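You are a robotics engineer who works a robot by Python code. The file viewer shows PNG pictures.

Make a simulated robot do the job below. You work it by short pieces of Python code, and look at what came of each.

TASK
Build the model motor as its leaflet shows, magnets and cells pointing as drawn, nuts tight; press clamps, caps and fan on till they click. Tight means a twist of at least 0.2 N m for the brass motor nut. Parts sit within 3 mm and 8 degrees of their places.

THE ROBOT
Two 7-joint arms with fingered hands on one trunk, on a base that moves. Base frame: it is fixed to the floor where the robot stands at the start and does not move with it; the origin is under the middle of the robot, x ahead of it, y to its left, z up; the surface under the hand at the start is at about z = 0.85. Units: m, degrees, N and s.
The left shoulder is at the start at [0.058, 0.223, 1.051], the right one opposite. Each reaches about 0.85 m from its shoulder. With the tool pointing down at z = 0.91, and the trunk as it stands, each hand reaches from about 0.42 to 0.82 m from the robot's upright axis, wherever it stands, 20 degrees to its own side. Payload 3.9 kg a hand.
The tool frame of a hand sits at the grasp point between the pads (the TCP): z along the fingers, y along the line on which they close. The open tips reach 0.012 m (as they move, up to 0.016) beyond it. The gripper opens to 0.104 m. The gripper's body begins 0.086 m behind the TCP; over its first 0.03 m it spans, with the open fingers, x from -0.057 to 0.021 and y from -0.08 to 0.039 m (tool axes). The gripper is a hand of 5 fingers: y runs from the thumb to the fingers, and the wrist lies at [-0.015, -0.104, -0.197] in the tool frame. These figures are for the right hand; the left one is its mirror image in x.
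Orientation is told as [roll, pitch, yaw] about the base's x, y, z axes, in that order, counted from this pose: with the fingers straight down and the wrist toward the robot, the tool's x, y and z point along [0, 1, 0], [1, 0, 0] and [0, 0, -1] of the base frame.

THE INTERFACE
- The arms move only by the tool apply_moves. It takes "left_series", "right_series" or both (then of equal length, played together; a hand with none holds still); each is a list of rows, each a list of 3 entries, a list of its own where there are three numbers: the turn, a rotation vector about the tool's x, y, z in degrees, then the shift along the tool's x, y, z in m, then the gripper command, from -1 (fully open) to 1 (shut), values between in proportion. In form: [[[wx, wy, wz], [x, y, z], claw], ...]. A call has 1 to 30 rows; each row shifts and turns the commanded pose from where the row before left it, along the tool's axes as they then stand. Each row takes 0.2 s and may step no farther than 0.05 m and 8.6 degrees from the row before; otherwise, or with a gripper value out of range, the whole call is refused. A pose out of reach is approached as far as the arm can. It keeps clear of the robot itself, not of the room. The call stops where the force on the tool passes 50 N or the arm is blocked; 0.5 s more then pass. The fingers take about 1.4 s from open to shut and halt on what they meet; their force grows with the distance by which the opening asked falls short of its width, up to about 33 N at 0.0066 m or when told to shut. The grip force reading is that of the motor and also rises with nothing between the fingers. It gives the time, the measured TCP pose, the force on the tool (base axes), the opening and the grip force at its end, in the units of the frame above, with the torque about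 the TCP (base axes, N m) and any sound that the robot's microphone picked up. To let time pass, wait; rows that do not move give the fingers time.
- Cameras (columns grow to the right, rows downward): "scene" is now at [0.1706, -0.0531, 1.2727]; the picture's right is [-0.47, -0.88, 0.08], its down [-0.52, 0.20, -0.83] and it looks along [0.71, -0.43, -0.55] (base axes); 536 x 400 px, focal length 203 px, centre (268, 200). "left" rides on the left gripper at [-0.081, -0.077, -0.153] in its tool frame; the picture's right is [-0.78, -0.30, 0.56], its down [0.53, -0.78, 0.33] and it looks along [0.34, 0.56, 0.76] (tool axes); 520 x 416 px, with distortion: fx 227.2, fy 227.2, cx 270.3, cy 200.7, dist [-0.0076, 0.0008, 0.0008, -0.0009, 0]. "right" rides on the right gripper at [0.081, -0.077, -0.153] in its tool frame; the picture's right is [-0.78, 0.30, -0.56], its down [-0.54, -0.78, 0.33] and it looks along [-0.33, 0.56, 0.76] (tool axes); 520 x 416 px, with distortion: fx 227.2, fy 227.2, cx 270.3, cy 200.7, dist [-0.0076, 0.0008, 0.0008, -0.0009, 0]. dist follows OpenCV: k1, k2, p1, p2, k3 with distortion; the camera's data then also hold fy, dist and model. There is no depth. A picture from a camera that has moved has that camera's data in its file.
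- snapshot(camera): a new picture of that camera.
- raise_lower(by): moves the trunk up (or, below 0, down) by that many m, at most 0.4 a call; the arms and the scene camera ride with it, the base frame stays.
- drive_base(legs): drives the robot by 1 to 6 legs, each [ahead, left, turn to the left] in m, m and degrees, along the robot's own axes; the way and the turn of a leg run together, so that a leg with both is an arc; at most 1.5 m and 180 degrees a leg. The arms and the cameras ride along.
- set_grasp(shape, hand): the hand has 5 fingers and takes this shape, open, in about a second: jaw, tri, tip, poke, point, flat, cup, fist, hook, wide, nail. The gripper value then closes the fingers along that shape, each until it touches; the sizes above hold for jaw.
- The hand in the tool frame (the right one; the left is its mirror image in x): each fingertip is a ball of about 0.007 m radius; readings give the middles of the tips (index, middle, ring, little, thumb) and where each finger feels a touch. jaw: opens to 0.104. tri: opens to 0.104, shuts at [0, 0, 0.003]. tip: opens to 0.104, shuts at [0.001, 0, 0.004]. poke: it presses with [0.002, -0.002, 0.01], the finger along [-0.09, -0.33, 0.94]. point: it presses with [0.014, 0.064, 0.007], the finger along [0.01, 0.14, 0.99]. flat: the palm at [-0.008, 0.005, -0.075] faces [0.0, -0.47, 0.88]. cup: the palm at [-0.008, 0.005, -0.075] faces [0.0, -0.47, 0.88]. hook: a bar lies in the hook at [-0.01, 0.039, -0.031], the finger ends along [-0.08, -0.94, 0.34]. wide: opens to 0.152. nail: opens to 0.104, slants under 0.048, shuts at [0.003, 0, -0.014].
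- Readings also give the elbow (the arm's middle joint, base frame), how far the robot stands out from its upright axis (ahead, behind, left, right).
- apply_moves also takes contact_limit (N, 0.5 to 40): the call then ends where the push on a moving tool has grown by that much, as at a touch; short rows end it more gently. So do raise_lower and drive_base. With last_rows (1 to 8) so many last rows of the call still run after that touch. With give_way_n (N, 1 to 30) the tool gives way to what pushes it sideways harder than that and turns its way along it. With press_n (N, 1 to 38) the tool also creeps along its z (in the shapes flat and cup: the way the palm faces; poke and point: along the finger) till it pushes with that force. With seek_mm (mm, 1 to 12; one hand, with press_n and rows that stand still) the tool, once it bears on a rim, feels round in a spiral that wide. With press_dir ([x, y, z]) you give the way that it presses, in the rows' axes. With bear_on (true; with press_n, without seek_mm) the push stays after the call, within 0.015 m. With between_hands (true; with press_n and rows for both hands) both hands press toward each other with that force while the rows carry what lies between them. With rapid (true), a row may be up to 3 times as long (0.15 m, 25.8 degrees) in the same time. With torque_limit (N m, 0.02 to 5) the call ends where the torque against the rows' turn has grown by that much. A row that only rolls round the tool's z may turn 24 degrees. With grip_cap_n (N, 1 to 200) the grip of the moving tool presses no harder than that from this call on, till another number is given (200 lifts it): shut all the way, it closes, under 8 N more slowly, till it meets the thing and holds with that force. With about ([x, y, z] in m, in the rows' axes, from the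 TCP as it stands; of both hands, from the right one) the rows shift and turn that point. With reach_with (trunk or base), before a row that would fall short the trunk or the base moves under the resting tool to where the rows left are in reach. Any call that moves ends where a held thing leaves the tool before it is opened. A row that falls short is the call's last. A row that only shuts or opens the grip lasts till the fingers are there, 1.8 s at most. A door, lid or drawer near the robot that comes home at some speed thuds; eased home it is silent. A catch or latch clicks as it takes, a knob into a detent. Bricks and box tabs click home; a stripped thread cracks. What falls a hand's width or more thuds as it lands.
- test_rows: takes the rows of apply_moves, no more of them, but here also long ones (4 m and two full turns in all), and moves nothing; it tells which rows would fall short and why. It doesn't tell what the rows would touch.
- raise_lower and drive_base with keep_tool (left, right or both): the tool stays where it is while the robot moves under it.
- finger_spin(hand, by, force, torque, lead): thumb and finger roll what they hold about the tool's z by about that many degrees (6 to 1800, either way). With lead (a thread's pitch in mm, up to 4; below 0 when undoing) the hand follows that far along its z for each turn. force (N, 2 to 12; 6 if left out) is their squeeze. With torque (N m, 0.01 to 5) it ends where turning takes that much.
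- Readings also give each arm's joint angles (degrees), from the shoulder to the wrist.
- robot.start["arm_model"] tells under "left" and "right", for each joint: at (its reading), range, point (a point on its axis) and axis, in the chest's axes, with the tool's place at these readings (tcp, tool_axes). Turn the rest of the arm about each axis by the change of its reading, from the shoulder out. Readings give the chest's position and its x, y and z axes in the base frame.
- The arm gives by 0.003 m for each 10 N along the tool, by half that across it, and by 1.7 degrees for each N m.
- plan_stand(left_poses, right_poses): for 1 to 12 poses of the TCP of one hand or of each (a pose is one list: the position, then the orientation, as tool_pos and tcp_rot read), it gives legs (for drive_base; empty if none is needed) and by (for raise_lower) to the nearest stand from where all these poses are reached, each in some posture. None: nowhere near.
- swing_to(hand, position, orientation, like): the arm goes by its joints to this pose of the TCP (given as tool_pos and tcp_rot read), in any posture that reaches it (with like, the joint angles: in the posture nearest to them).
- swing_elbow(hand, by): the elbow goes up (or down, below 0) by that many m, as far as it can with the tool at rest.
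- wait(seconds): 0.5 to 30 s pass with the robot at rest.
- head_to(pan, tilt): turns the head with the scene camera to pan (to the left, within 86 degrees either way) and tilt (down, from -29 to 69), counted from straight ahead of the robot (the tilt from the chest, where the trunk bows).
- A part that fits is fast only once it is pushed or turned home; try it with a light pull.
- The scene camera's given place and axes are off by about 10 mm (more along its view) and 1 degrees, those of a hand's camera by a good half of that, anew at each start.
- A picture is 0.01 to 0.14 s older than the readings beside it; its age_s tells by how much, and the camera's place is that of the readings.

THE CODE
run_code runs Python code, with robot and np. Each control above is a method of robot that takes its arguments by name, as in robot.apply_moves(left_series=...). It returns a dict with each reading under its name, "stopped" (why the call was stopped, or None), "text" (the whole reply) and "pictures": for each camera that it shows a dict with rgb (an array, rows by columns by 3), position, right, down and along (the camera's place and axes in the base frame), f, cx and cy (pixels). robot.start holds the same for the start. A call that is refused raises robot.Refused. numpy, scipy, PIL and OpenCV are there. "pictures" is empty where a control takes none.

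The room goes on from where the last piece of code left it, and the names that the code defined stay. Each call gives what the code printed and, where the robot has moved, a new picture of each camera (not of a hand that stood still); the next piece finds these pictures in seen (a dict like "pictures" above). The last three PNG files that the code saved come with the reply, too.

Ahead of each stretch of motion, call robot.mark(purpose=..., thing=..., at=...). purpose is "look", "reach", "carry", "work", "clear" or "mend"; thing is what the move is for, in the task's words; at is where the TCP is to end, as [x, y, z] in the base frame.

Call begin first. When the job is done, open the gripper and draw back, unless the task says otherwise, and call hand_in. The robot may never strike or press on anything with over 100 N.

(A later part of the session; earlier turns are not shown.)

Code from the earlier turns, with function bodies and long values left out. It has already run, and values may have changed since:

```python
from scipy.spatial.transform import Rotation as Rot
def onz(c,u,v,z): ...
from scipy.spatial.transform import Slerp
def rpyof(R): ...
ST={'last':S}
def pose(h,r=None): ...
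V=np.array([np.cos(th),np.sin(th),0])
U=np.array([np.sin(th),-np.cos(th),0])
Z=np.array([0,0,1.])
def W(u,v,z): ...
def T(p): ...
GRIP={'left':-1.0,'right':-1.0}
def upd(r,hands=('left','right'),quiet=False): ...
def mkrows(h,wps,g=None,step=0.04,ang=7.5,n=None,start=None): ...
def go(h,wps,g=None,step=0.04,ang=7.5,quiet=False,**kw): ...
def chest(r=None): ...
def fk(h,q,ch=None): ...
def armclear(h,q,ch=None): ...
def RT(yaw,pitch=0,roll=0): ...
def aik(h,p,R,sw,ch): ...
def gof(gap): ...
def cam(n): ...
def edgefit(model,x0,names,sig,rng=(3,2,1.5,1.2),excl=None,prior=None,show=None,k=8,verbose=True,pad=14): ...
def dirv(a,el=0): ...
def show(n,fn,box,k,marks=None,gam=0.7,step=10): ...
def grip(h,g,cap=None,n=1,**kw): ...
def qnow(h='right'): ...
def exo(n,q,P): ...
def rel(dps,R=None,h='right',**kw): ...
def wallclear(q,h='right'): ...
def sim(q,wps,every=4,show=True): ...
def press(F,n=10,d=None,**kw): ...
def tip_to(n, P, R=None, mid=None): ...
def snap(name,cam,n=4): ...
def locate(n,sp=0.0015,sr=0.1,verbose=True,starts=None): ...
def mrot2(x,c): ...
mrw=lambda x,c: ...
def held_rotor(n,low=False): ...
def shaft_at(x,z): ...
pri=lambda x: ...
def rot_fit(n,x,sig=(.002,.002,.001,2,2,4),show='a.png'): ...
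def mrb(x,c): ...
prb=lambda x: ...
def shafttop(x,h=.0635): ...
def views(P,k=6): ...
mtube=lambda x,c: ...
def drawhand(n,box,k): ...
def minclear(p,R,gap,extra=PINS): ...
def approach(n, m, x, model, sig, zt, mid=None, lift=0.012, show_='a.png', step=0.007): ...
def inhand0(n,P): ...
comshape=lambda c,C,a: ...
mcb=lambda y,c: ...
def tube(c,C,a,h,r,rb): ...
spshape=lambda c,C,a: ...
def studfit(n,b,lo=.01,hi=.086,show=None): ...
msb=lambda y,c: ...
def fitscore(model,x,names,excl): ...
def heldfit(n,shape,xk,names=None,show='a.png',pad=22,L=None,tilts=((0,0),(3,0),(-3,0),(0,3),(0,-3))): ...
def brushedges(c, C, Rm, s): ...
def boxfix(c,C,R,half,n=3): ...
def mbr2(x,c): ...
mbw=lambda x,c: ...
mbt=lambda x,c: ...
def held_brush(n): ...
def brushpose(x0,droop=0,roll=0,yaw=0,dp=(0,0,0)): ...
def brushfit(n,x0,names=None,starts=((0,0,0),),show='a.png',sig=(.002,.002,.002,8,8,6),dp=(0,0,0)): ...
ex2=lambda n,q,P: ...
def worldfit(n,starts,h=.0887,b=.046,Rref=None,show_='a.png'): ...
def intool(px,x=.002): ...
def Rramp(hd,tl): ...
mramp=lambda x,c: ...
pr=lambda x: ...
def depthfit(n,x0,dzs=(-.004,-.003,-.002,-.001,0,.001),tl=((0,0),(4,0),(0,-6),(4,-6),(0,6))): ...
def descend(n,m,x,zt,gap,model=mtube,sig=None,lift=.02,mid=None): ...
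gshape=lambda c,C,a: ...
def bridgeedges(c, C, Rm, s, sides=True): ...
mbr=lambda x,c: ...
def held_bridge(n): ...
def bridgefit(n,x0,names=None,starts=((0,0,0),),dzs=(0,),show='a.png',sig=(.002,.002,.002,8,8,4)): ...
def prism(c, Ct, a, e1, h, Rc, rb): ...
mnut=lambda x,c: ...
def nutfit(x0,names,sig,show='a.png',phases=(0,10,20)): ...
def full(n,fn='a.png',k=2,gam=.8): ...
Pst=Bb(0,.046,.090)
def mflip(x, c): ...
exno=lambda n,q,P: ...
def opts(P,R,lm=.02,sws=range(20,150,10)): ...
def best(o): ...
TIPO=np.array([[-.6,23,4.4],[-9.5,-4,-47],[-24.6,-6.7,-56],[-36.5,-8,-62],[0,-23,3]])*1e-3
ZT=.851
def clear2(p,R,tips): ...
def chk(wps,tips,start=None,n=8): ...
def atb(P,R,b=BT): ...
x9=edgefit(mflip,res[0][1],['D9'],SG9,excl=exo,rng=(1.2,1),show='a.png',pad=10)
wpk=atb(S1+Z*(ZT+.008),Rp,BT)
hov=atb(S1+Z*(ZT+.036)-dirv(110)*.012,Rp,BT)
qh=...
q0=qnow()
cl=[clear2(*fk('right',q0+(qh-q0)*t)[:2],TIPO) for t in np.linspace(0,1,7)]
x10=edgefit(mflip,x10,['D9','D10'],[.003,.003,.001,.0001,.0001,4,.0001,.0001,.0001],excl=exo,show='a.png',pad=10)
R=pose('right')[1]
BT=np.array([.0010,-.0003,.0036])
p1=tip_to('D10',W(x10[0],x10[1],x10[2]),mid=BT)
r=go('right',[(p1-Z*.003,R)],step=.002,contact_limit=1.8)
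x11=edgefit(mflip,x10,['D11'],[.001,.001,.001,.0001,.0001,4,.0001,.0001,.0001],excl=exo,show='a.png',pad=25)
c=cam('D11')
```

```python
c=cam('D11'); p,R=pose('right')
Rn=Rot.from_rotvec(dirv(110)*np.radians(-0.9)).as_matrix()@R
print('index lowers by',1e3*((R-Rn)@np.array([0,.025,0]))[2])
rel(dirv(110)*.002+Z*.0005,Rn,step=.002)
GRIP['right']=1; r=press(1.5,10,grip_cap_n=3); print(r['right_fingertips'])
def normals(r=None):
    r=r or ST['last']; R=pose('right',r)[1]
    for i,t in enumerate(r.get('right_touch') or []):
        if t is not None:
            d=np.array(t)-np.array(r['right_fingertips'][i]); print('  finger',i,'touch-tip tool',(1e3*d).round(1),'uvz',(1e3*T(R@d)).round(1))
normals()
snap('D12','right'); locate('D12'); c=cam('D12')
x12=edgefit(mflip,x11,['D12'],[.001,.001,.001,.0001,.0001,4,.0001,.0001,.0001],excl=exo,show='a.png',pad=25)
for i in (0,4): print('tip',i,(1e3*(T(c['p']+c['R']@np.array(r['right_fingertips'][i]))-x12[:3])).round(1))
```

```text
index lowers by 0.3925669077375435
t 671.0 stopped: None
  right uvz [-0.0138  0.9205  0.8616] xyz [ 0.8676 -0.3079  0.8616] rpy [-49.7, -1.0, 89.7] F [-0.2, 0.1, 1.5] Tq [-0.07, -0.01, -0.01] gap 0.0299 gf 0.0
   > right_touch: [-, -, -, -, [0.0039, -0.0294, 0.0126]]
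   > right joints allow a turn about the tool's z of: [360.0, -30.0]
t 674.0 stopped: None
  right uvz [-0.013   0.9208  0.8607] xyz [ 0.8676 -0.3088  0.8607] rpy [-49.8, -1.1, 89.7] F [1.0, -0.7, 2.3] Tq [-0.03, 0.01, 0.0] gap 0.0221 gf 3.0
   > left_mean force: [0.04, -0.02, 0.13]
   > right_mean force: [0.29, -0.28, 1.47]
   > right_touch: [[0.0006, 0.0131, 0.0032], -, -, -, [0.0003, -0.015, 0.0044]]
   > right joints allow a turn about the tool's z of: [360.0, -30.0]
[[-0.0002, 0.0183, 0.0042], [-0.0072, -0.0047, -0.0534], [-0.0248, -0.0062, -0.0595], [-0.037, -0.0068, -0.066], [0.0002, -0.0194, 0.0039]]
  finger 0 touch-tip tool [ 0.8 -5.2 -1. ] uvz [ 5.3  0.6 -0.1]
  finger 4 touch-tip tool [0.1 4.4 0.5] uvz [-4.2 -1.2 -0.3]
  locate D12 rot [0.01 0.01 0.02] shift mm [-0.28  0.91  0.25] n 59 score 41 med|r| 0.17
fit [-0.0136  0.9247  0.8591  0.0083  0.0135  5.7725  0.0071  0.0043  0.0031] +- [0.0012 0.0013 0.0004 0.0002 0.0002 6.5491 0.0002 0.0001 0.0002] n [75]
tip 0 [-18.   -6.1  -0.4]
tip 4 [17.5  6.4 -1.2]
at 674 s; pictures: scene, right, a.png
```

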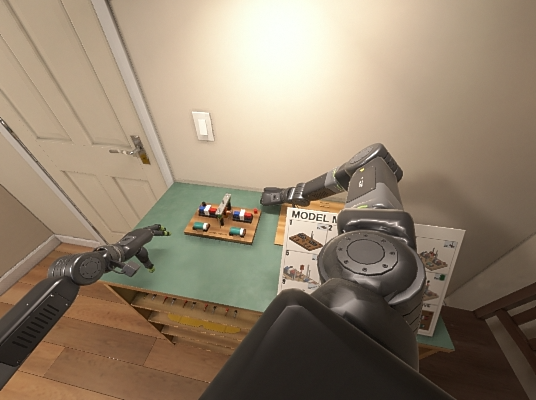

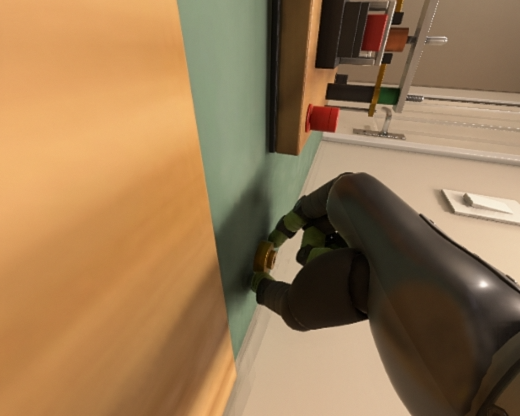

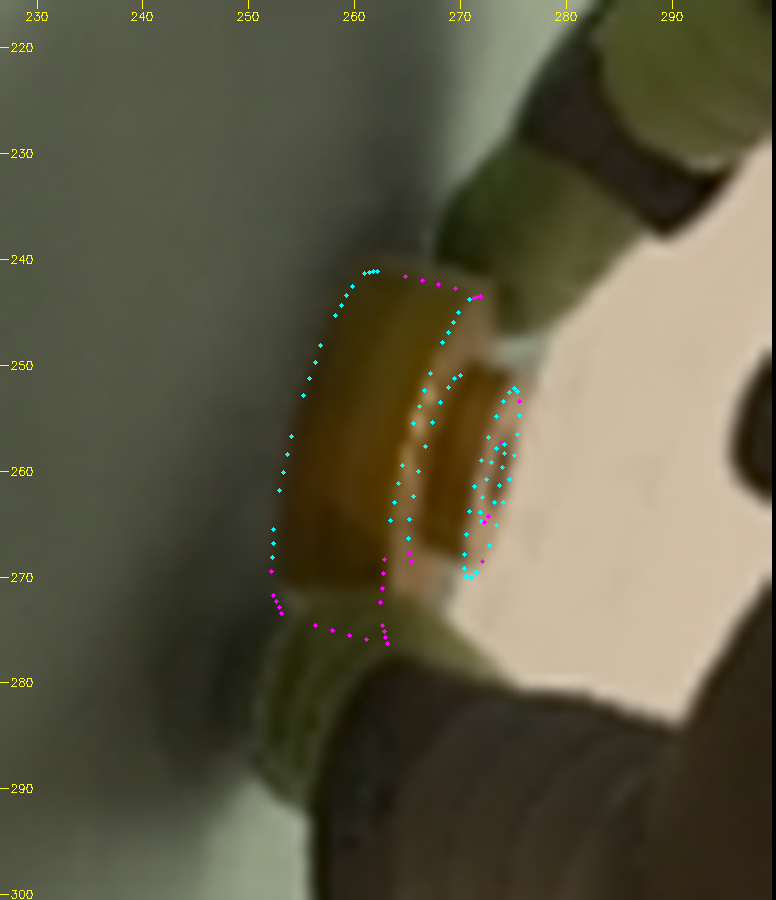

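```python
robot.mark(purpose='mend',thing='dropped brass nut',at=[float(v) for v in pose('right')[0]+Z*.007])
r=rel(Z*.007,step=.002); print(r['right_fingertips']); normals()
snap('D13','right'); 
show('D12','a.png',(235,220,305,300),10); show('D13','b.png',(235,220,305,300),10)
```

```text
t 675.4 stopped: None
  right uvz [-0.0145  0.9207  0.8654] xyz [ 0.868  -0.3073  0.8654] rpy [-49.8, -1.1, 89.7] F [0.0, 0.0, -0.5] Tq [0.01, -0.02, 0.03] gap 0.0218 gf 3.1
   > right_touch: [[0.0, 0.0138, 0.0033], -, -, -, [0.0006, -0.0116, 0.0035]]
   > right joints allow a turn about the tool's z of: [360.0, -30.0]
[[-0.0002, 0.0183, 0.0042], [-0.0072, -0.0047, -0.0534], [-0.0248, -0.0062, -0.0595], [-0.037, -0.0068, -0.066], [0.0002, -0.0194, 0.0039]]
  finger 0 touch-tip tool [ 0.2 -4.5 -0.9] uvz [4.5 0.8 0.3]
  finger 4 touch-tip tool [ 0.4  7.8 -0.4] uvz [-7.1 -3.2  0.1]
at 675 s; pictures: scene, right, a.png, b.png
```

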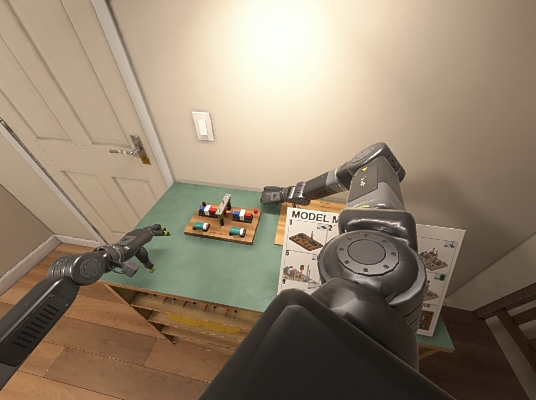

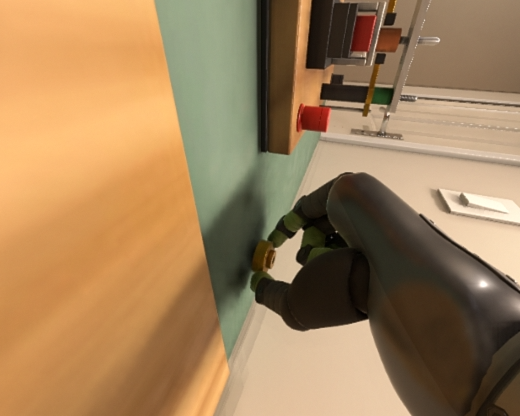

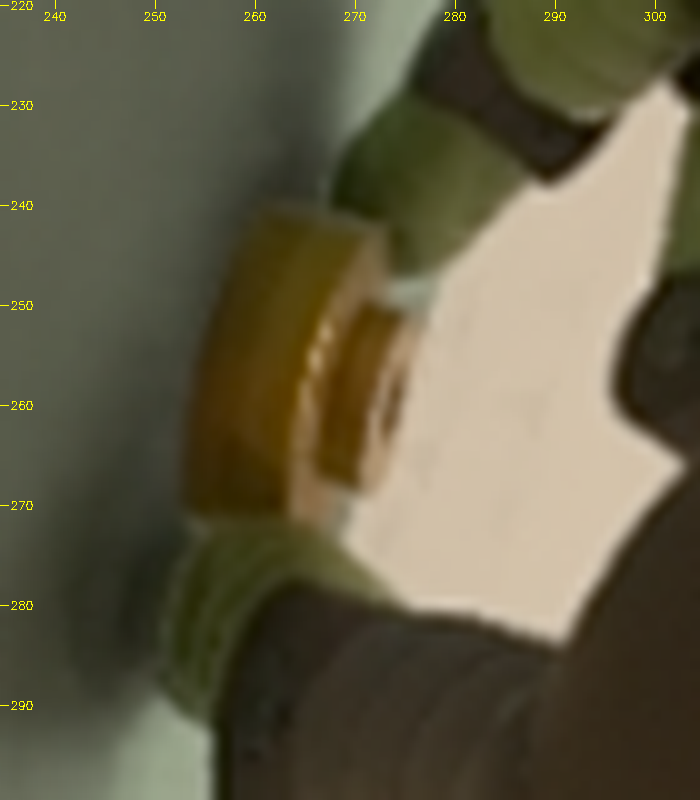

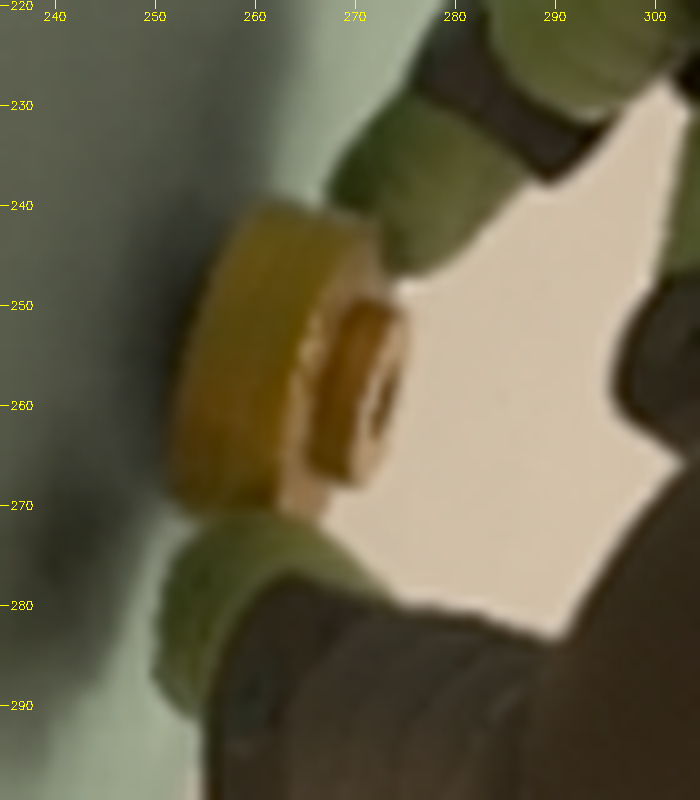

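```python
p,R=pose('right'); Rq=RT(0,-1,50); S2=W(-.045,.915,0); Pb=p+R@BT
sl=Slerp([0,1],Rot.from_matrix([R,Rq])); S1=Pb*[1,1,0]
tw=[atb(S1+(S2-S1)*t+Z*(ZT+h),sl(t).as_matrix(),BT) for t,h in ((.06,.020),(.25,.027),(.5,.030),(.8,.026),(1,.0205))]
qe=sim(qnow(),tw,every=5); chk(tw,TIPO*[1,.82,1],None,6)
rows=mkrows('right',tw,None,.01,6.); print(len(rows)); print(robot.test_rows(right_series=rows)['text'][:600])
```

```text
[-0.02   0.92   0.879] yaw   93 [  72   79 -119   72   75   21  -16] sw 50 leaf 57 wall 61
   [-0.026  0.919  0.883] yaw   69 [  70   79 -118   72   87   22    0] sw 50 leaf 56 wall 42
   [-0.031  0.918  0.882] yaw   40 [  68   78 -116   72  102   22   15] sw 50 leaf 53 wall 34
   [-0.037  0.917  0.879] yaw   16 [  65   77 -114   72  117   21   29] sw 50 leaf 48 wall 34
   [-0.042  0.915  0.873] yaw    0 [  63   76 -112   72  128   20   41] sw 50 leaf 44 wall 29
   err 0.0001 min leaf 44 wall 29 margin 27 end [  63   76 -112   72  128   20   41] sw 50
     [-0.018  0.92   0.876] {'table': (16, 13)}
     [-0.023  0.92   0.882] {'table': (17, 13)}
     [-0.029  0.919  0.884] {'table': (17, 13)}
     [-0.035  0.917  0.88 ] {'table': (16, 13)}
     [-0.039  0.916  0.876] {'table': (16, 13)}
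     [-0.042  0.915  0.873] {'table': (9, 11), 'board': (13, 16)}
25
every row is in reach
right fingertips at the last pose, as now bent (base frame): [[0.891, -0.284, 0.872], [0.852, -0.322, 0.902], [0.845, -0.337, 0.894], [0.84, -0.348, 0.888], [0.856, -0.272, 0.872]]
at 675 s; pictures: scene
```

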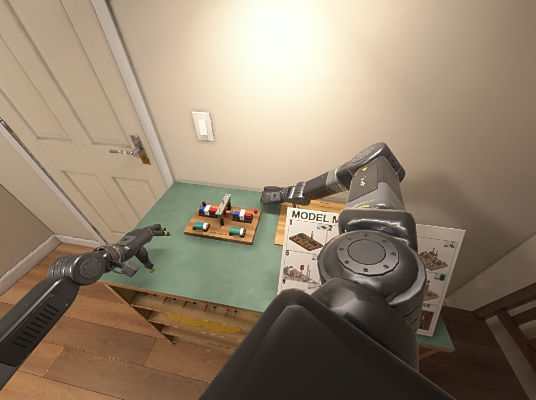

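```python
robot.mark(purpose='mend',thing='dropped brass nut',at=[float(v) for v in tw[-1][0]])
r=upd(robot.apply_moves(right_series=rows[:16]),('right',)); q=qnow(); print(q.round(),'leaf',armclear('right',q),'wall',wallclear(q))
if not r['stopped'] and r['right_finger_gap']>.019 and armclear('right',q)>.03 and wallclear(q)>.015:
    r=upd(robot.apply_moves(right_series=rows[16:]),('right',)); q=qnow(); print(q.round(),'leaf',armclear('right',q),'wall',wallclear(q))
normals(); snap('D14','right'); full('D14','a.png'); show('D14','b.png',(235,220,305,300),10)
```

```text
t 679.1 stopped: None
  right uvz [-0.032   0.9179  0.8826] xyz [ 0.8715 -0.29    0.8826] rpy [19.1, -25.3, 14.5] F [-0.7, -0.3, -0.7] Tq [-0.02, 0.01, -0.01] gap 0.0218 gf 3.2
   > right_touch: [[0.0, 0.013, 0.0027], -, -, -, [-0.0002, -0.0118, 0.0041]]
   > right joints allow a turn about the tool's z of: [0.0, -60.0]
[  68.   79. -116.   72.  104.   22.   18.] leaf 0.052134876466485305 wall 0.03472927591917997
t 681.3 stopped: None
  right uvz [-0.0416  0.9169  0.8742] xyz [ 0.8739 -0.2806  0.8742] rpy [50.1, -1.0, -20.3] F [-0.3, 0.6, -0.4] Tq [0.02, 0.0, 0.03] gap 0.0221 gf 2.7
   > right_touch: [[0.0007, 0.0131, 0.0032], -, -, -, [-0.0008, -0.0116, 0.0047]]
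   > right joints allow a turn about the tool's z of: [0.0, -60.0]
[  62.   77. -110.   73.  129.   20.   40.] leaf 0.04337182376238545 wall 0.029585364876979613
  finger 0 touch-tip tool [ 0.9 -5.2 -1. ] uvz [ 0.2 -5.2  1.2]
  finger 4 touch-tip tool [-1.   7.8  0.8] uvz [ 0.   7.8 -1.1]
at 681 s; pictures: scene, right, a.png, b.png
```

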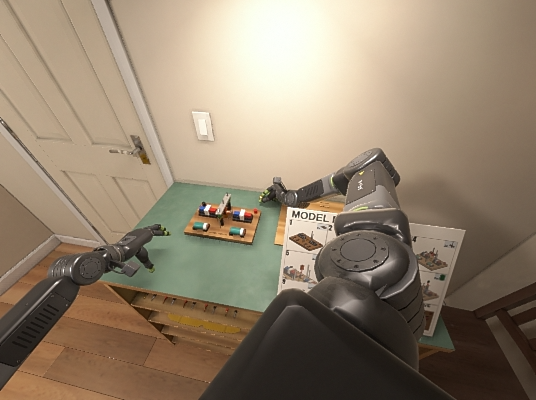

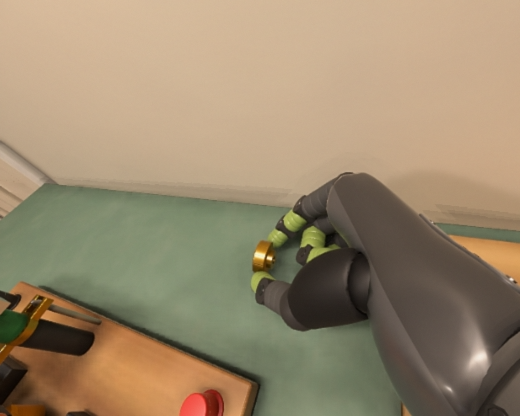

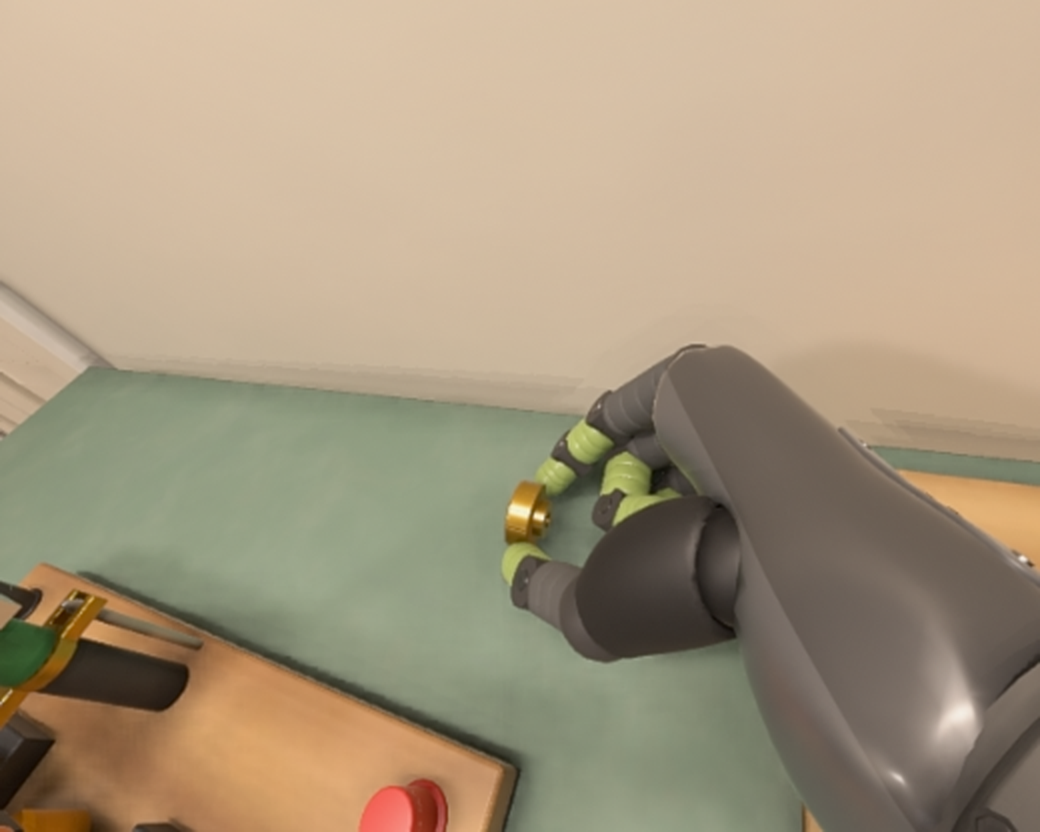

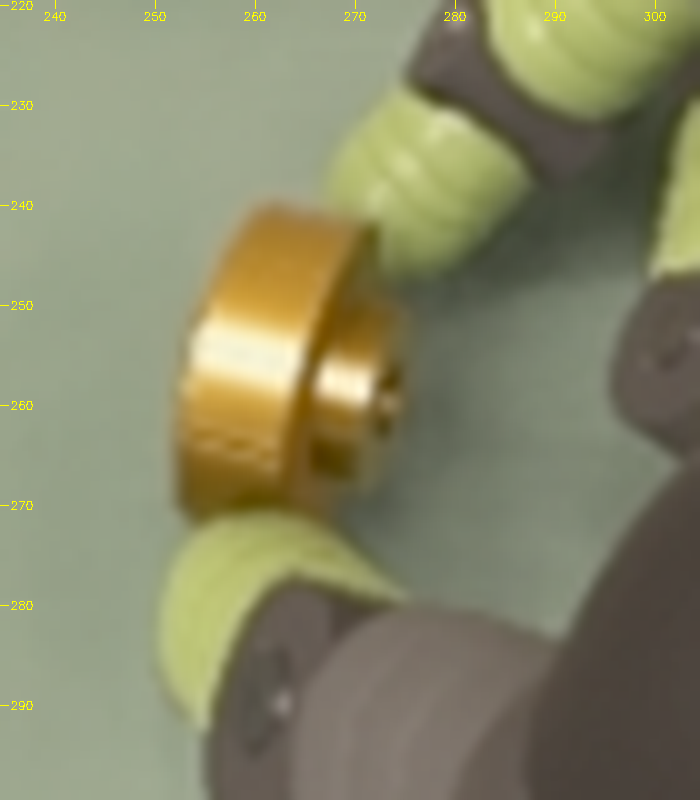

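```python
p,R=pose('right')
robot.mark(purpose='mend',thing='dropped brass nut',at=[float(v) for v in p-Z*.008+U*.006])
r=rel(-Z*.010,step=.002,contact_limit=1.3); normals()
if r['stopped'] and r['right_finger_gap']>.019 and all(t is None for t in r['right_touch'][1:4]):
    R=pose('right')[1]; rows=[[[0,0,0],[0,0,0],1.]]*2+[[[0,0,0],(R.T@U*.001).tolist(),1.]]*6
    r=upd(robot.apply_moves(right_series=rows,press_n=1.5,press_dir=(R.T@-Z).tolist()),('right',)); normals()
snap('D15','right'); show('D15','b.png',(235,220,305,300),10)
```

```text
t 683.0 stopped: None
  right uvz [-0.0409  0.9166  0.8653] xyz [ 0.8734 -0.2812  0.8653] rpy [50.1, -1.1, -20.3] F [0.0, 0.0, 0.0] Tq [-0.04, 0.02, 0.0] gap 0.0221 gf 3.0
   > right_touch: [[0.0, 0.0131, 0.0036], -, -, -, [-0.0005, -0.0119, 0.004]]
   > right joints allow a turn about the tool's z of: [20.0, -60.0]
  finger 0 touch-tip tool [ 0.2 -5.2 -0.6] uvz [ 0.3 -5.2  0.4]
  finger 4 touch-tip tool [-0.7  7.5  0.1] uvz [ 0.4  7.5 -0.5]
at 683 s; pictures: scene, right, b.png
```

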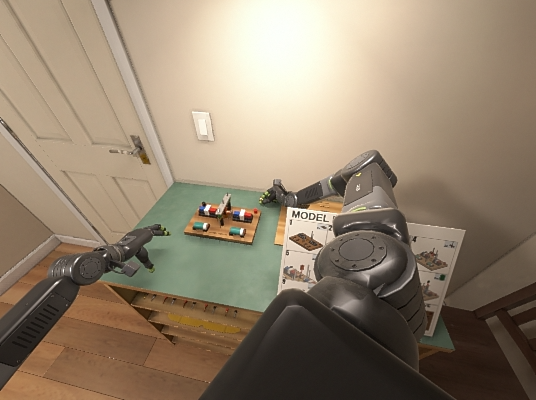

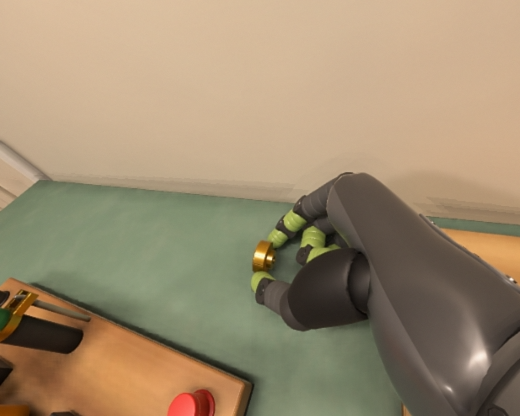

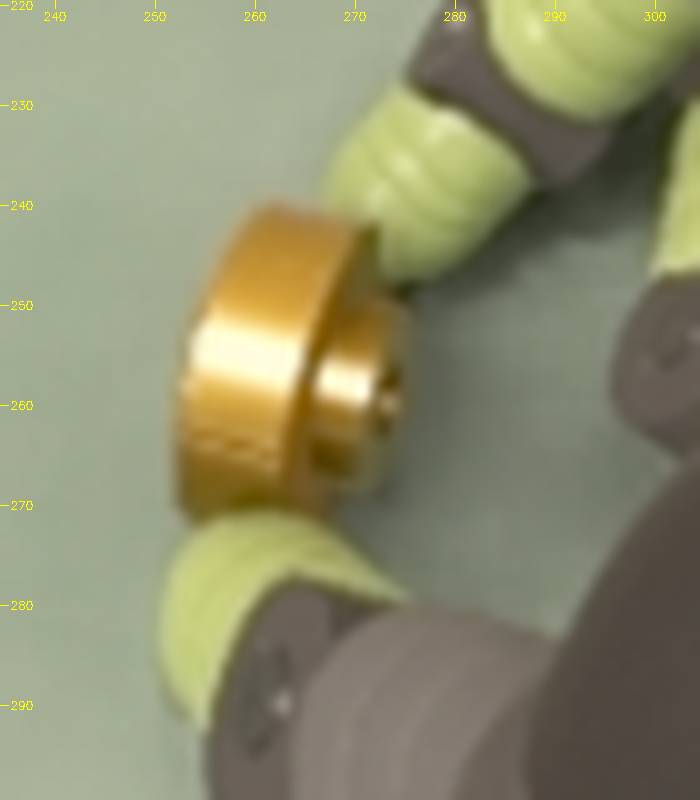

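```python
R=pose('right')[1]; rows=[[[0,0,0],[0,0,0],1.]]*4+[[[0,0,0],(R.T@U*.001).tolist(),1.]]*6
r=upd(robot.apply_moves(right_series=rows,press_n=1.5,press_dir=(R.T@-Z).tolist()),('right',)); normals()
snap('D16','right'); show('D16','b.png',(235,220,305,300),10)
```

```text
t 685.4 stopped: None
  right uvz [-0.0348  0.9154  0.8626] xyz [ 0.8701 -0.2865  0.8626] rpy [50.1, -1.1, -20.3] F [0.0, 0.7, 1.2] Tq [0.04, -0.01, -0.05] gap 0.022 gf 3.0
   > right_touch: [[0.0, 0.013, 0.0036], -, -, -, [0.0, -0.0119, 0.0025]]
   > right joints allow a turn about the tool's z of: [10.0, -60.0]
  finger 0 touch-tip tool [ 0.2 -5.3 -0.6] uvz [ 0.3 -5.3  0.4]
  finger 4 touch-tip tool [ 0.5  5.8 -0.4] uvz [-0.   5.8  0.8]
at 685 s; pictures: scene, right, b.png
```

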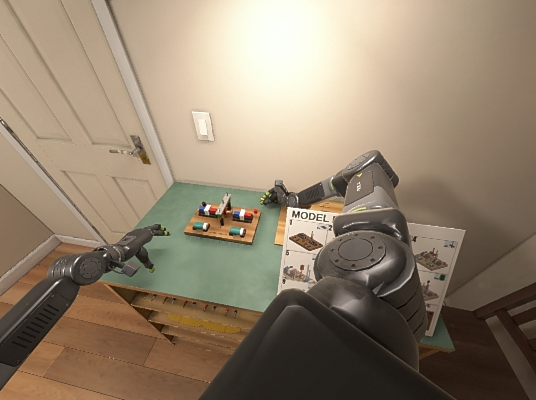

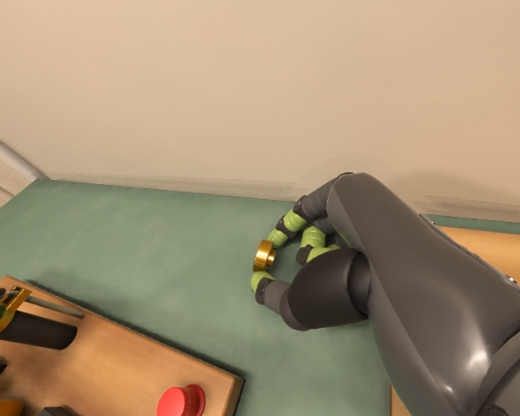

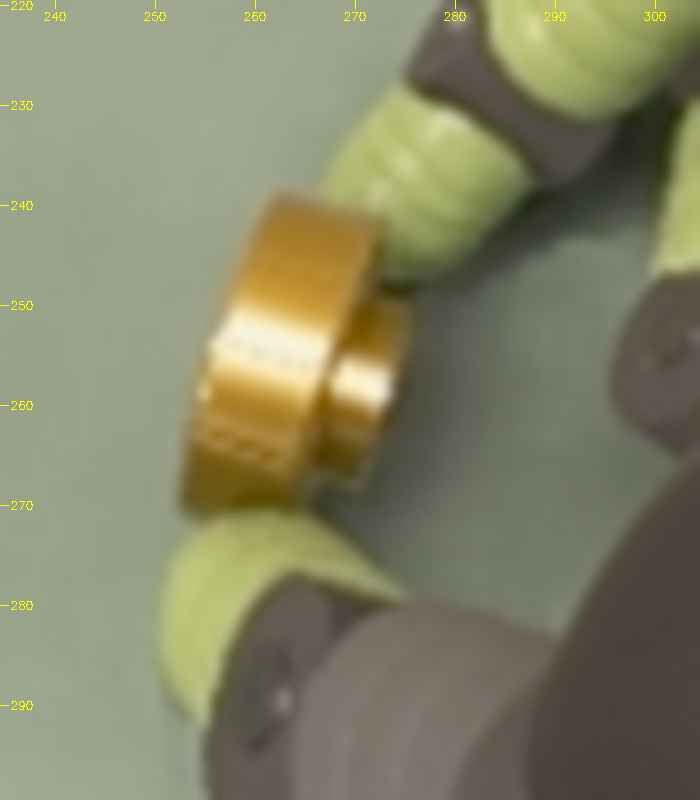

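```python
R=pose('right')[1]; rows=[[[0,0,0],(R.T@U*.001).tolist(),1.]]*5
r=upd(robot.apply_moves(right_series=rows,press_n=1.3,press_dir=(R.T@-Z).tolist()),('right',)); normals()
snap('D17','right'); show('D17','b.png',(235,220,305,300),10)
```

```text
t 686.7 stopped: None
  right uvz [-0.0302  0.916   0.8632] xyz [ 0.8691 -0.291   0.8632] rpy [50.1, -1.1, -20.4] F [-0.2, -0.7, 0.7] Tq [-0.01, -0.01, 0.01] gap 0.022 gf 3.2
   > right_touch: [[0.0, 0.0134, 0.0037], -, -, -, [-0.0001, -0.0124, 0.0027]]
   > right joints allow a turn about the tool's z of: [20.0, -60.0]
  finger 0 touch-tip tool [ 0.2 -4.9 -0.5] uvz [ 0.3 -4.9  0.4]
  finger 4 touch-tip tool [ 0.4  5.3 -0.2] uvz [-0.1  5.3  0.5]
at 687 s; pictures: scene, right, b.png
```

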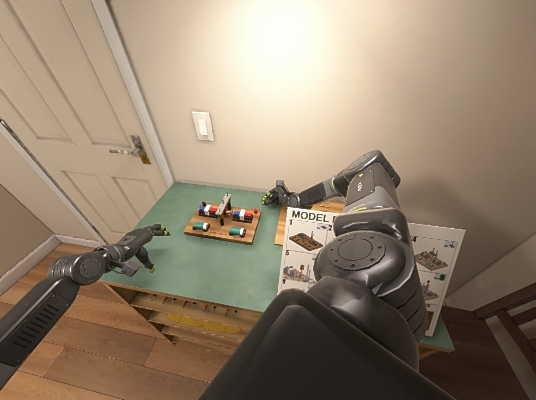

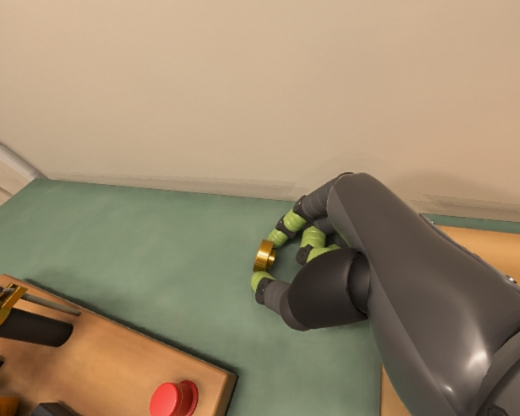

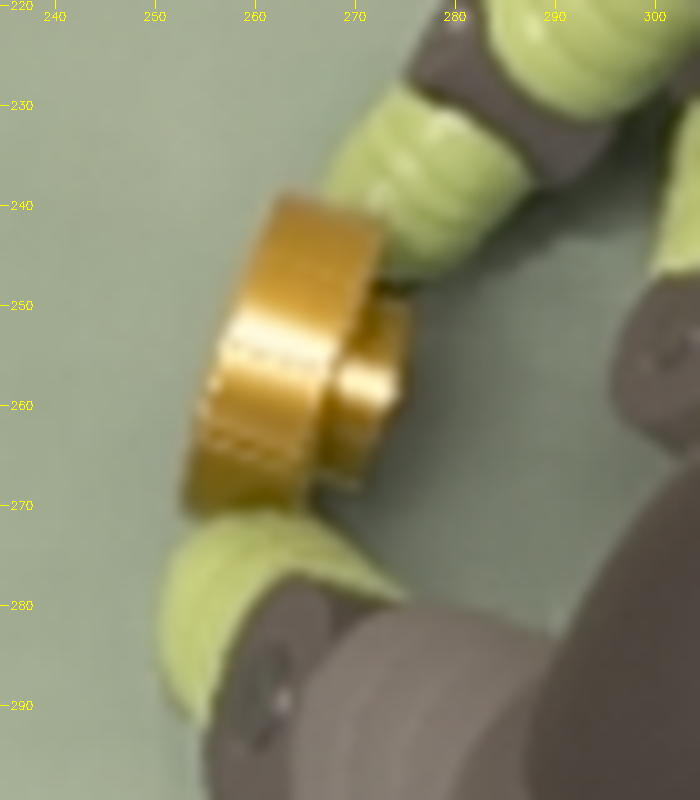

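```python
robot.mark(purpose='mend',thing='dropped brass nut',at=[float(v) for v in pose('right')[0]])
r=grip('right',gof(.046),n=2); print([l for l in r['text'].split('\n') if 'heard' in l])
snap('D18','right'); full('D18','a.png'); show('D18','b.png',(235,220,305,300),10)
```

```text
t 688.5 stopped: None
  right uvz [-0.0303  0.9161  0.8635] xyz [ 0.8692 -0.2909  0.8635] rpy [50.0, -1.3, -20.3] F [0.1, 0.0, 1.0] Tq [-0.09, -0.01, -0.01] gap 0.0453 gf 0.0
   > left_mean force: [0.14, -0.21, -0.09]
   > right_mean force: [-0.09, 0.25, 0.53]
   > right_touch: [-, -, -, [-0.0506, 0.0166, -0.0399], -]
   > right joints allow a turn about the tool's z of: [20.0, -60.0]
  tips [[0.0, 0.0305, 0.0038], [-0.0086, -0.0041, -0.0474], [-0.0246, -0.0071, -0.0556], [-0.0362, -0.0093, -0.0597], [0.0006, -0.0302, 0.0027]]
[]
at 689 s; pictures: scene, right, a.png, b.png
```

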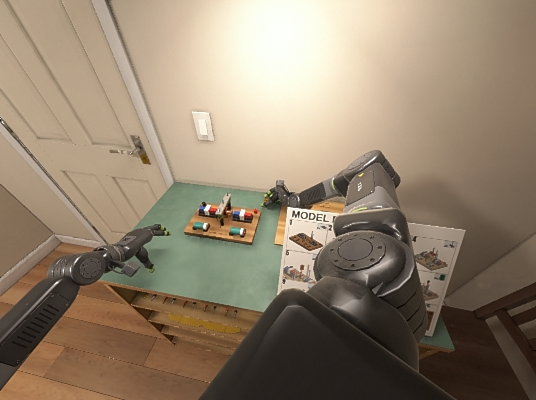

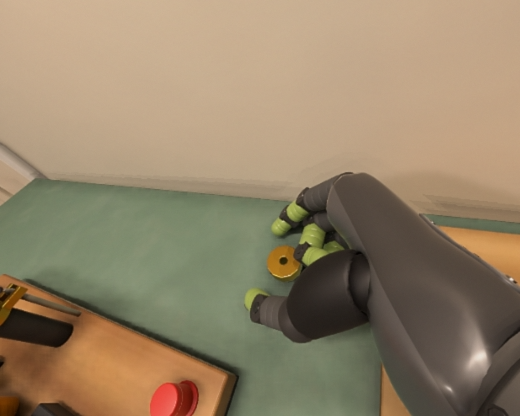

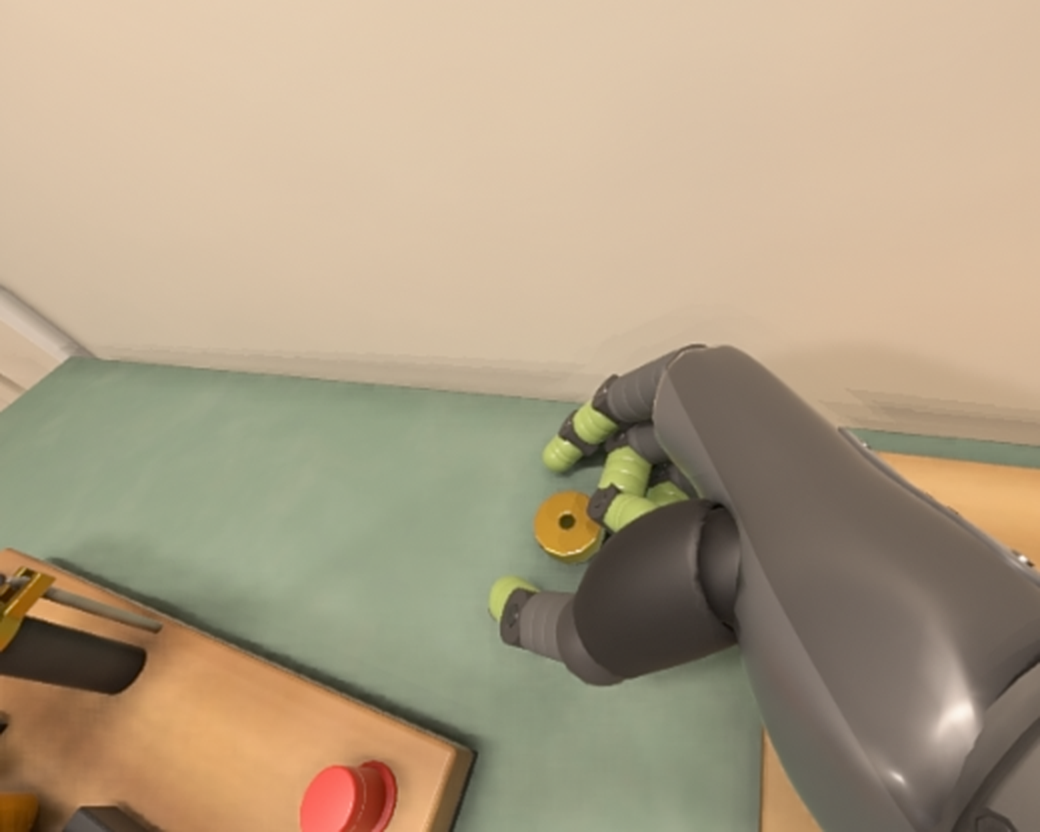

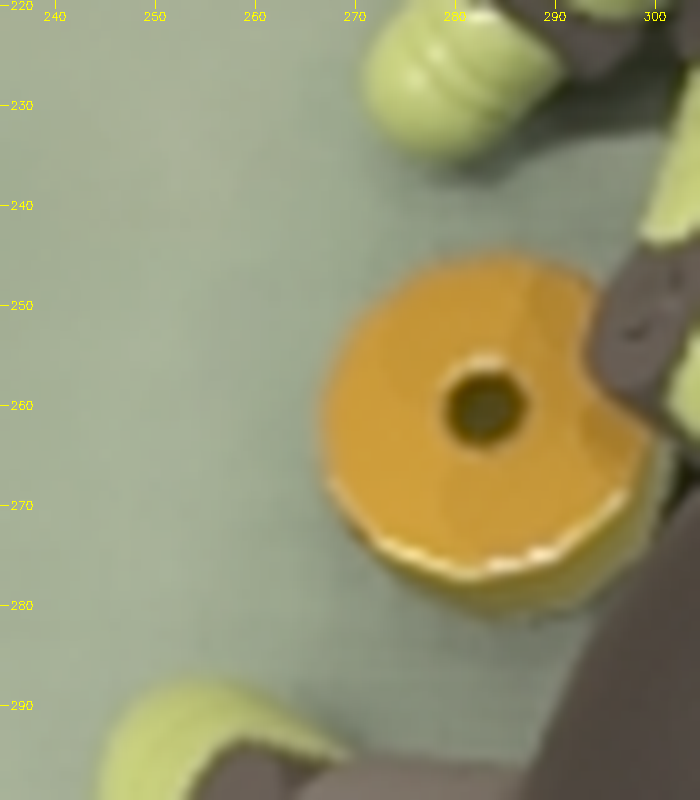

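```python
x0=np.array([*T(onz(cam('D18'),283,260.3,.8635)),.0082,.0136,0,.0031])
x18=nutfit(x0,['D18'],[.002,.002,.0008,.0002,.0001,10,.0002])
S3=W(x18[0],x18[1],0); p,R=pose('right')
for yaw in (x18[5]%30+15+np.array([30,60,90])-(30 if x18[5]%30>15 else 0)):
    Ru=RT(yaw,-2.5,0); w=[(p+Z*.012-U*.004,R),atb(S3+Z*(ZT+.05),RT(yaw/2,-5,25),BT),atb(S3+Z*(ZT+.042),Ru,BT)]
    print('yaw',yaw); q=sim(qnow(),w,every=6); q=sim(q,[atb(S3+Z*(ZT+.009),Ru,BT)],show=False)
    Rs=RT(90,-2.5,0); sim(q,[atb(S3+Z*(ZT+.08),Ru,BT),atb(Pst+Z*.025+V*.03+U*.04,Rs,BT),atb(Pst+Z*.02,Rs,BT)],every=5)
    print([ (sw,q.round().astype(int).tolist(),round(1e3*armclear('right',q)),round(1e3*wallclear(q))) for sw in (55,65,75) for q in aik('right',*atb(S3+Z*(ZT+.042),Ru,BT),sw,chest()) if q[2]<0 and q[4]>0])
```

```text
[(44, np.float64(9.7)), (43, np.float64(10.4)), (43, np.float64(10.3))]
fit [-0.0195  0.9165  0.8634  0.0082  0.0136 10.5069  0.0031] +- [0.0005 0.0006 0.0013 0.0004 0.0001 4.0903 0.0001] n [49]
yaw 55.50692015496004
   [-0.031  0.916  0.88 ] yaw    5 [  62   78 -109   73  122   15   40] sw 52 leaf 48 wall 28
   [-0.018  0.918  0.903] yaw   32 [ 104   76 -147   69    9    8  128] sw 50 leaf 94 wall 21
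   [-0.019  0.917  0.897] yaw   56 [ 103   72 -147   67  -40   14  150] sw 48 leaf 97 wall 24
   err 0.0429 min leaf 44 wall 21 margin 0 end [ 103   72 -147   67  -40   14  150] sw 48
   err 0.0000 min leaf 76 wall 24 margin 6 end [  89   71 -136   63  -34   12  142] sw 48
   [-0.019  0.917  0.904] yaw   56 [ 105   73 -147   68  -45   14  153] sw 50 leaf 98 wall 24
   [-0.084  0.876  0.97 ] yaw   77 [ 106   72 -133   69  -47   32  138] sw 64 leaf 103 wall 64
   [-0.164  0.821  0.986] yaw   90 [ 103   62 -129   68  -43   36  133] sw 64 leaf 109 wall 110
   err 0.0030 min leaf 86 wall 24 margin 0 end [ 103   62 -129   68  -43   36  133] sw 64
[(55, [95, 75, -134, 67, 124, -17, -20], 85, 24), (65, [76, 77, -107, 67, 109, -22, -12], 65, 24), (75, [51, 77, -74, 67, 98, -27, -9], 43, 24)]
yaw 85.50692015496004
   [-0.024  0.917  0.893] yaw   26 [  79   77 -125   63   37   16  108] sw 49 leaf 64 wall 26
   [-0.018  0.918  0.901] yaw   58 [  90   70 -140   51   10   35  109] sw 42 leaf 76 wall 14
   [-0.02   0.918  0.897] yaw   86 [  89   65 -140   44    1   44   91] sw 41 leaf 75 wall 24
   err 0.0002 min leaf 44 wall 14 margin 7 end [  89   65 -140   44    1   44   91] sw 41
   err 0.0000 min leaf 51 wall 24 margin 9 end [  79   62 -136   38    7   45   86] sw 37
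   [-0.02   0.918  0.878] yaw   86 [  84   63 -138   41    4   45   88] sw 39 leaf 62 wall 24
   [-0.077  0.881  0.966] yaw   88 [ 109   66 -147   60  -17   39  108] sw 51 leaf 113 wall 55
   [-0.164  0.821  0.986] yaw   90 [ 112   57 -147   68  -24   32  122] sw 51 leaf 130 wall 110
   err 0.0005 min leaf 62 wall 24 margin 0 end [ 112   57 -147   68  -24   32  122] sw 51
[(55, [79, 68, -118, 44, 162, -45, -82], 59, 24), (65, [70, 70, -100, 44, 150, -47, -77], 46, 24), (75, [59, 70, -81, 44, 138, -49, -72], 33, 24)]
yaw 115.50692015496004
   [-0.028  0.917  0.886] yaw   22 [  68   77 -116   62   51   19   99] sw 49 leaf 51 wall 27
   [-0.019  0.918  0.902] yaw   55 [  79   67 -133   39   18   48  113] sw 39 leaf 54 wall 8
   [-0.019  0.918  0.9  ] yaw   87 [  76   59 -139   24   18   68   88] sw 30 leaf 37 wall -2
   [-0.02   0.917  0.897] yaw  116 [  80   55 -147   24   16   75   64] sw 26 leaf 45 wall 0
   err 0.0259 min leaf 3 wall -10 margin 0 end [  80   55 -147   24   16   75   64] sw 26
   err 0.0379 min leaf 8 wall -5 margin 0 end [  74   53 -147   22   21   74   61] sw 21
   [-0.025  0.879  0.882] yaw  117 [  74   52 -147   17   21   78   64] sw 21 leaf 22 wall 1
   [-0.074  0.883  0.964] yaw  102 [ -12  -23 -120    2   42  115  168] sw -1 leaf 238 wall 743
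   [-0.164  0.821  0.986] yaw   90 [ 82 -23 -48   2 114  37 172] sw -44 leaf 234 wall 452
   err 0.9297 min leaf -27 wall -16 margin 0 end [ 82 -23 -48   2 114  37 172] sw -44
[]
at 689 s; pictures: a.png
```

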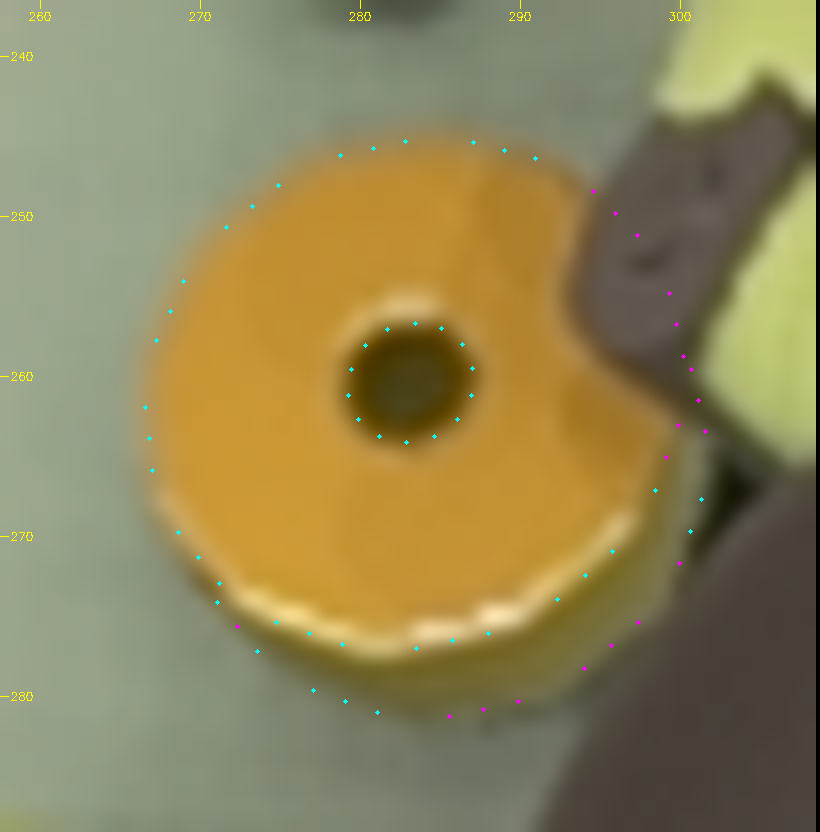

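```python
p,R=pose('right'); Ru=RT(55.5,-2.5,0); hov=atb(S3+Z*(ZT+.042),Ru,BT)
w=[(p+Z*.010-U*.002,R),(p+Z*.034-V*.006,R)]; q1_=sim(qnow(),w,show=False)
qh=[q for q in aik('right',*hov,67,chest()) if q[2]<0 and q[4]>0 and q[5]<0][0]; print(qh.round())
for t in np.linspace(0,1,7):
    q=q1_+(qh-q1_)*t; f=fk('right',q); print(T(f[0]).round(3),clear2(f[0],f[1],TIPO*[1,1.3,1]),'leaf %.0f wall %.0f'%(1e3*armclear('right',q),1e3*wallclear(q)))
```

```text
err 0.0000 min leaf 44 wall 30 margin 30 end [  64   81 -110   78  134   19   33] sw 53
[  71.   78. -100.   67.  106.  -23.  -11.]
[-0.03   0.91   0.897] {} leaf 48 wall 34
[-0.04   0.905  0.896] {} leaf 53 wall 39
[-0.045  0.902  0.894] {} leaf 58 wall 44
[-0.045  0.902  0.893] {} leaf 58 wall 43
[-0.04   0.904  0.893] {} leaf 59 wall 37
[-0.031  0.91   0.894] {} leaf 60 wall 31
[-0.019  0.917  0.897] {} leaf 61 wall 24
at 689 s; pictures: none, as the robot has not moved
```

```python
robot.mark(purpose='reach',thing='brass nut',at=[float(v) for v in hov[0]])
go('right',w,step=.015)
r=upd(robot.swing_to(hand='right',position=[float(v) for v in hov[0]],orientation=[float(v) for v in rpyof(hov[1])],like=[float(v) for v in qh]),('right',)); print(r['right_joint angles'],r['right_fingertips'])
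snap('D19','right'); full('D19','b.png')
x19=nutfit(x18,['D19'],[.002,.002,.0005,.0002,.0001,10,.0002])
```

```text
t 689.8 stopped: None
  right uvz [-0.03    0.9103  0.8959] xyz [ 0.8637 -0.2892  0.8959] rpy [50.1, -1.0, -20.3] F [0.8, 0.7, -0.7] Tq [-0.03, 0.0, -0.02] gap 0.0453 gf 0.0
   > right joints allow a turn about the tool's z of: [0.0, -70.0]
t 691.4 stopped: None
  right uvz [-0.0182  0.9179  0.8962] xyz [ 0.8667 -0.3029  0.8962] rpy [0.0, -2.4, 35.3] F [0.1, 0.5, 0.2] Tq [-0.02, 0.02, -0.01] gap 0.0452 gf 0.0
[70.9, 78.1, -99.5, 67.6, 105.6, -23.3, -11.4] [[0.0, 0.0305, 0.0038], [-0.0086, -0.0041, -0.0474], [-0.0246, -0.0071, -0.0556], [-0.0361, -0.0076, -0.0615], [0.0006, -0.0302, 0.0027]]
[(59, np.float64(11.2)), (59, np.float64(11.5)), (59, np.float64(10.9))]
fit [-0.0195  0.9167  0.8632  0.0079  0.0135 11.4394  0.0031] +- [0.0001 0.0006 0.0009 0.0003 0.0001 3.634  0.0002] n [68]
at 691 s; pictures: scene, right, b.png, a.png
```

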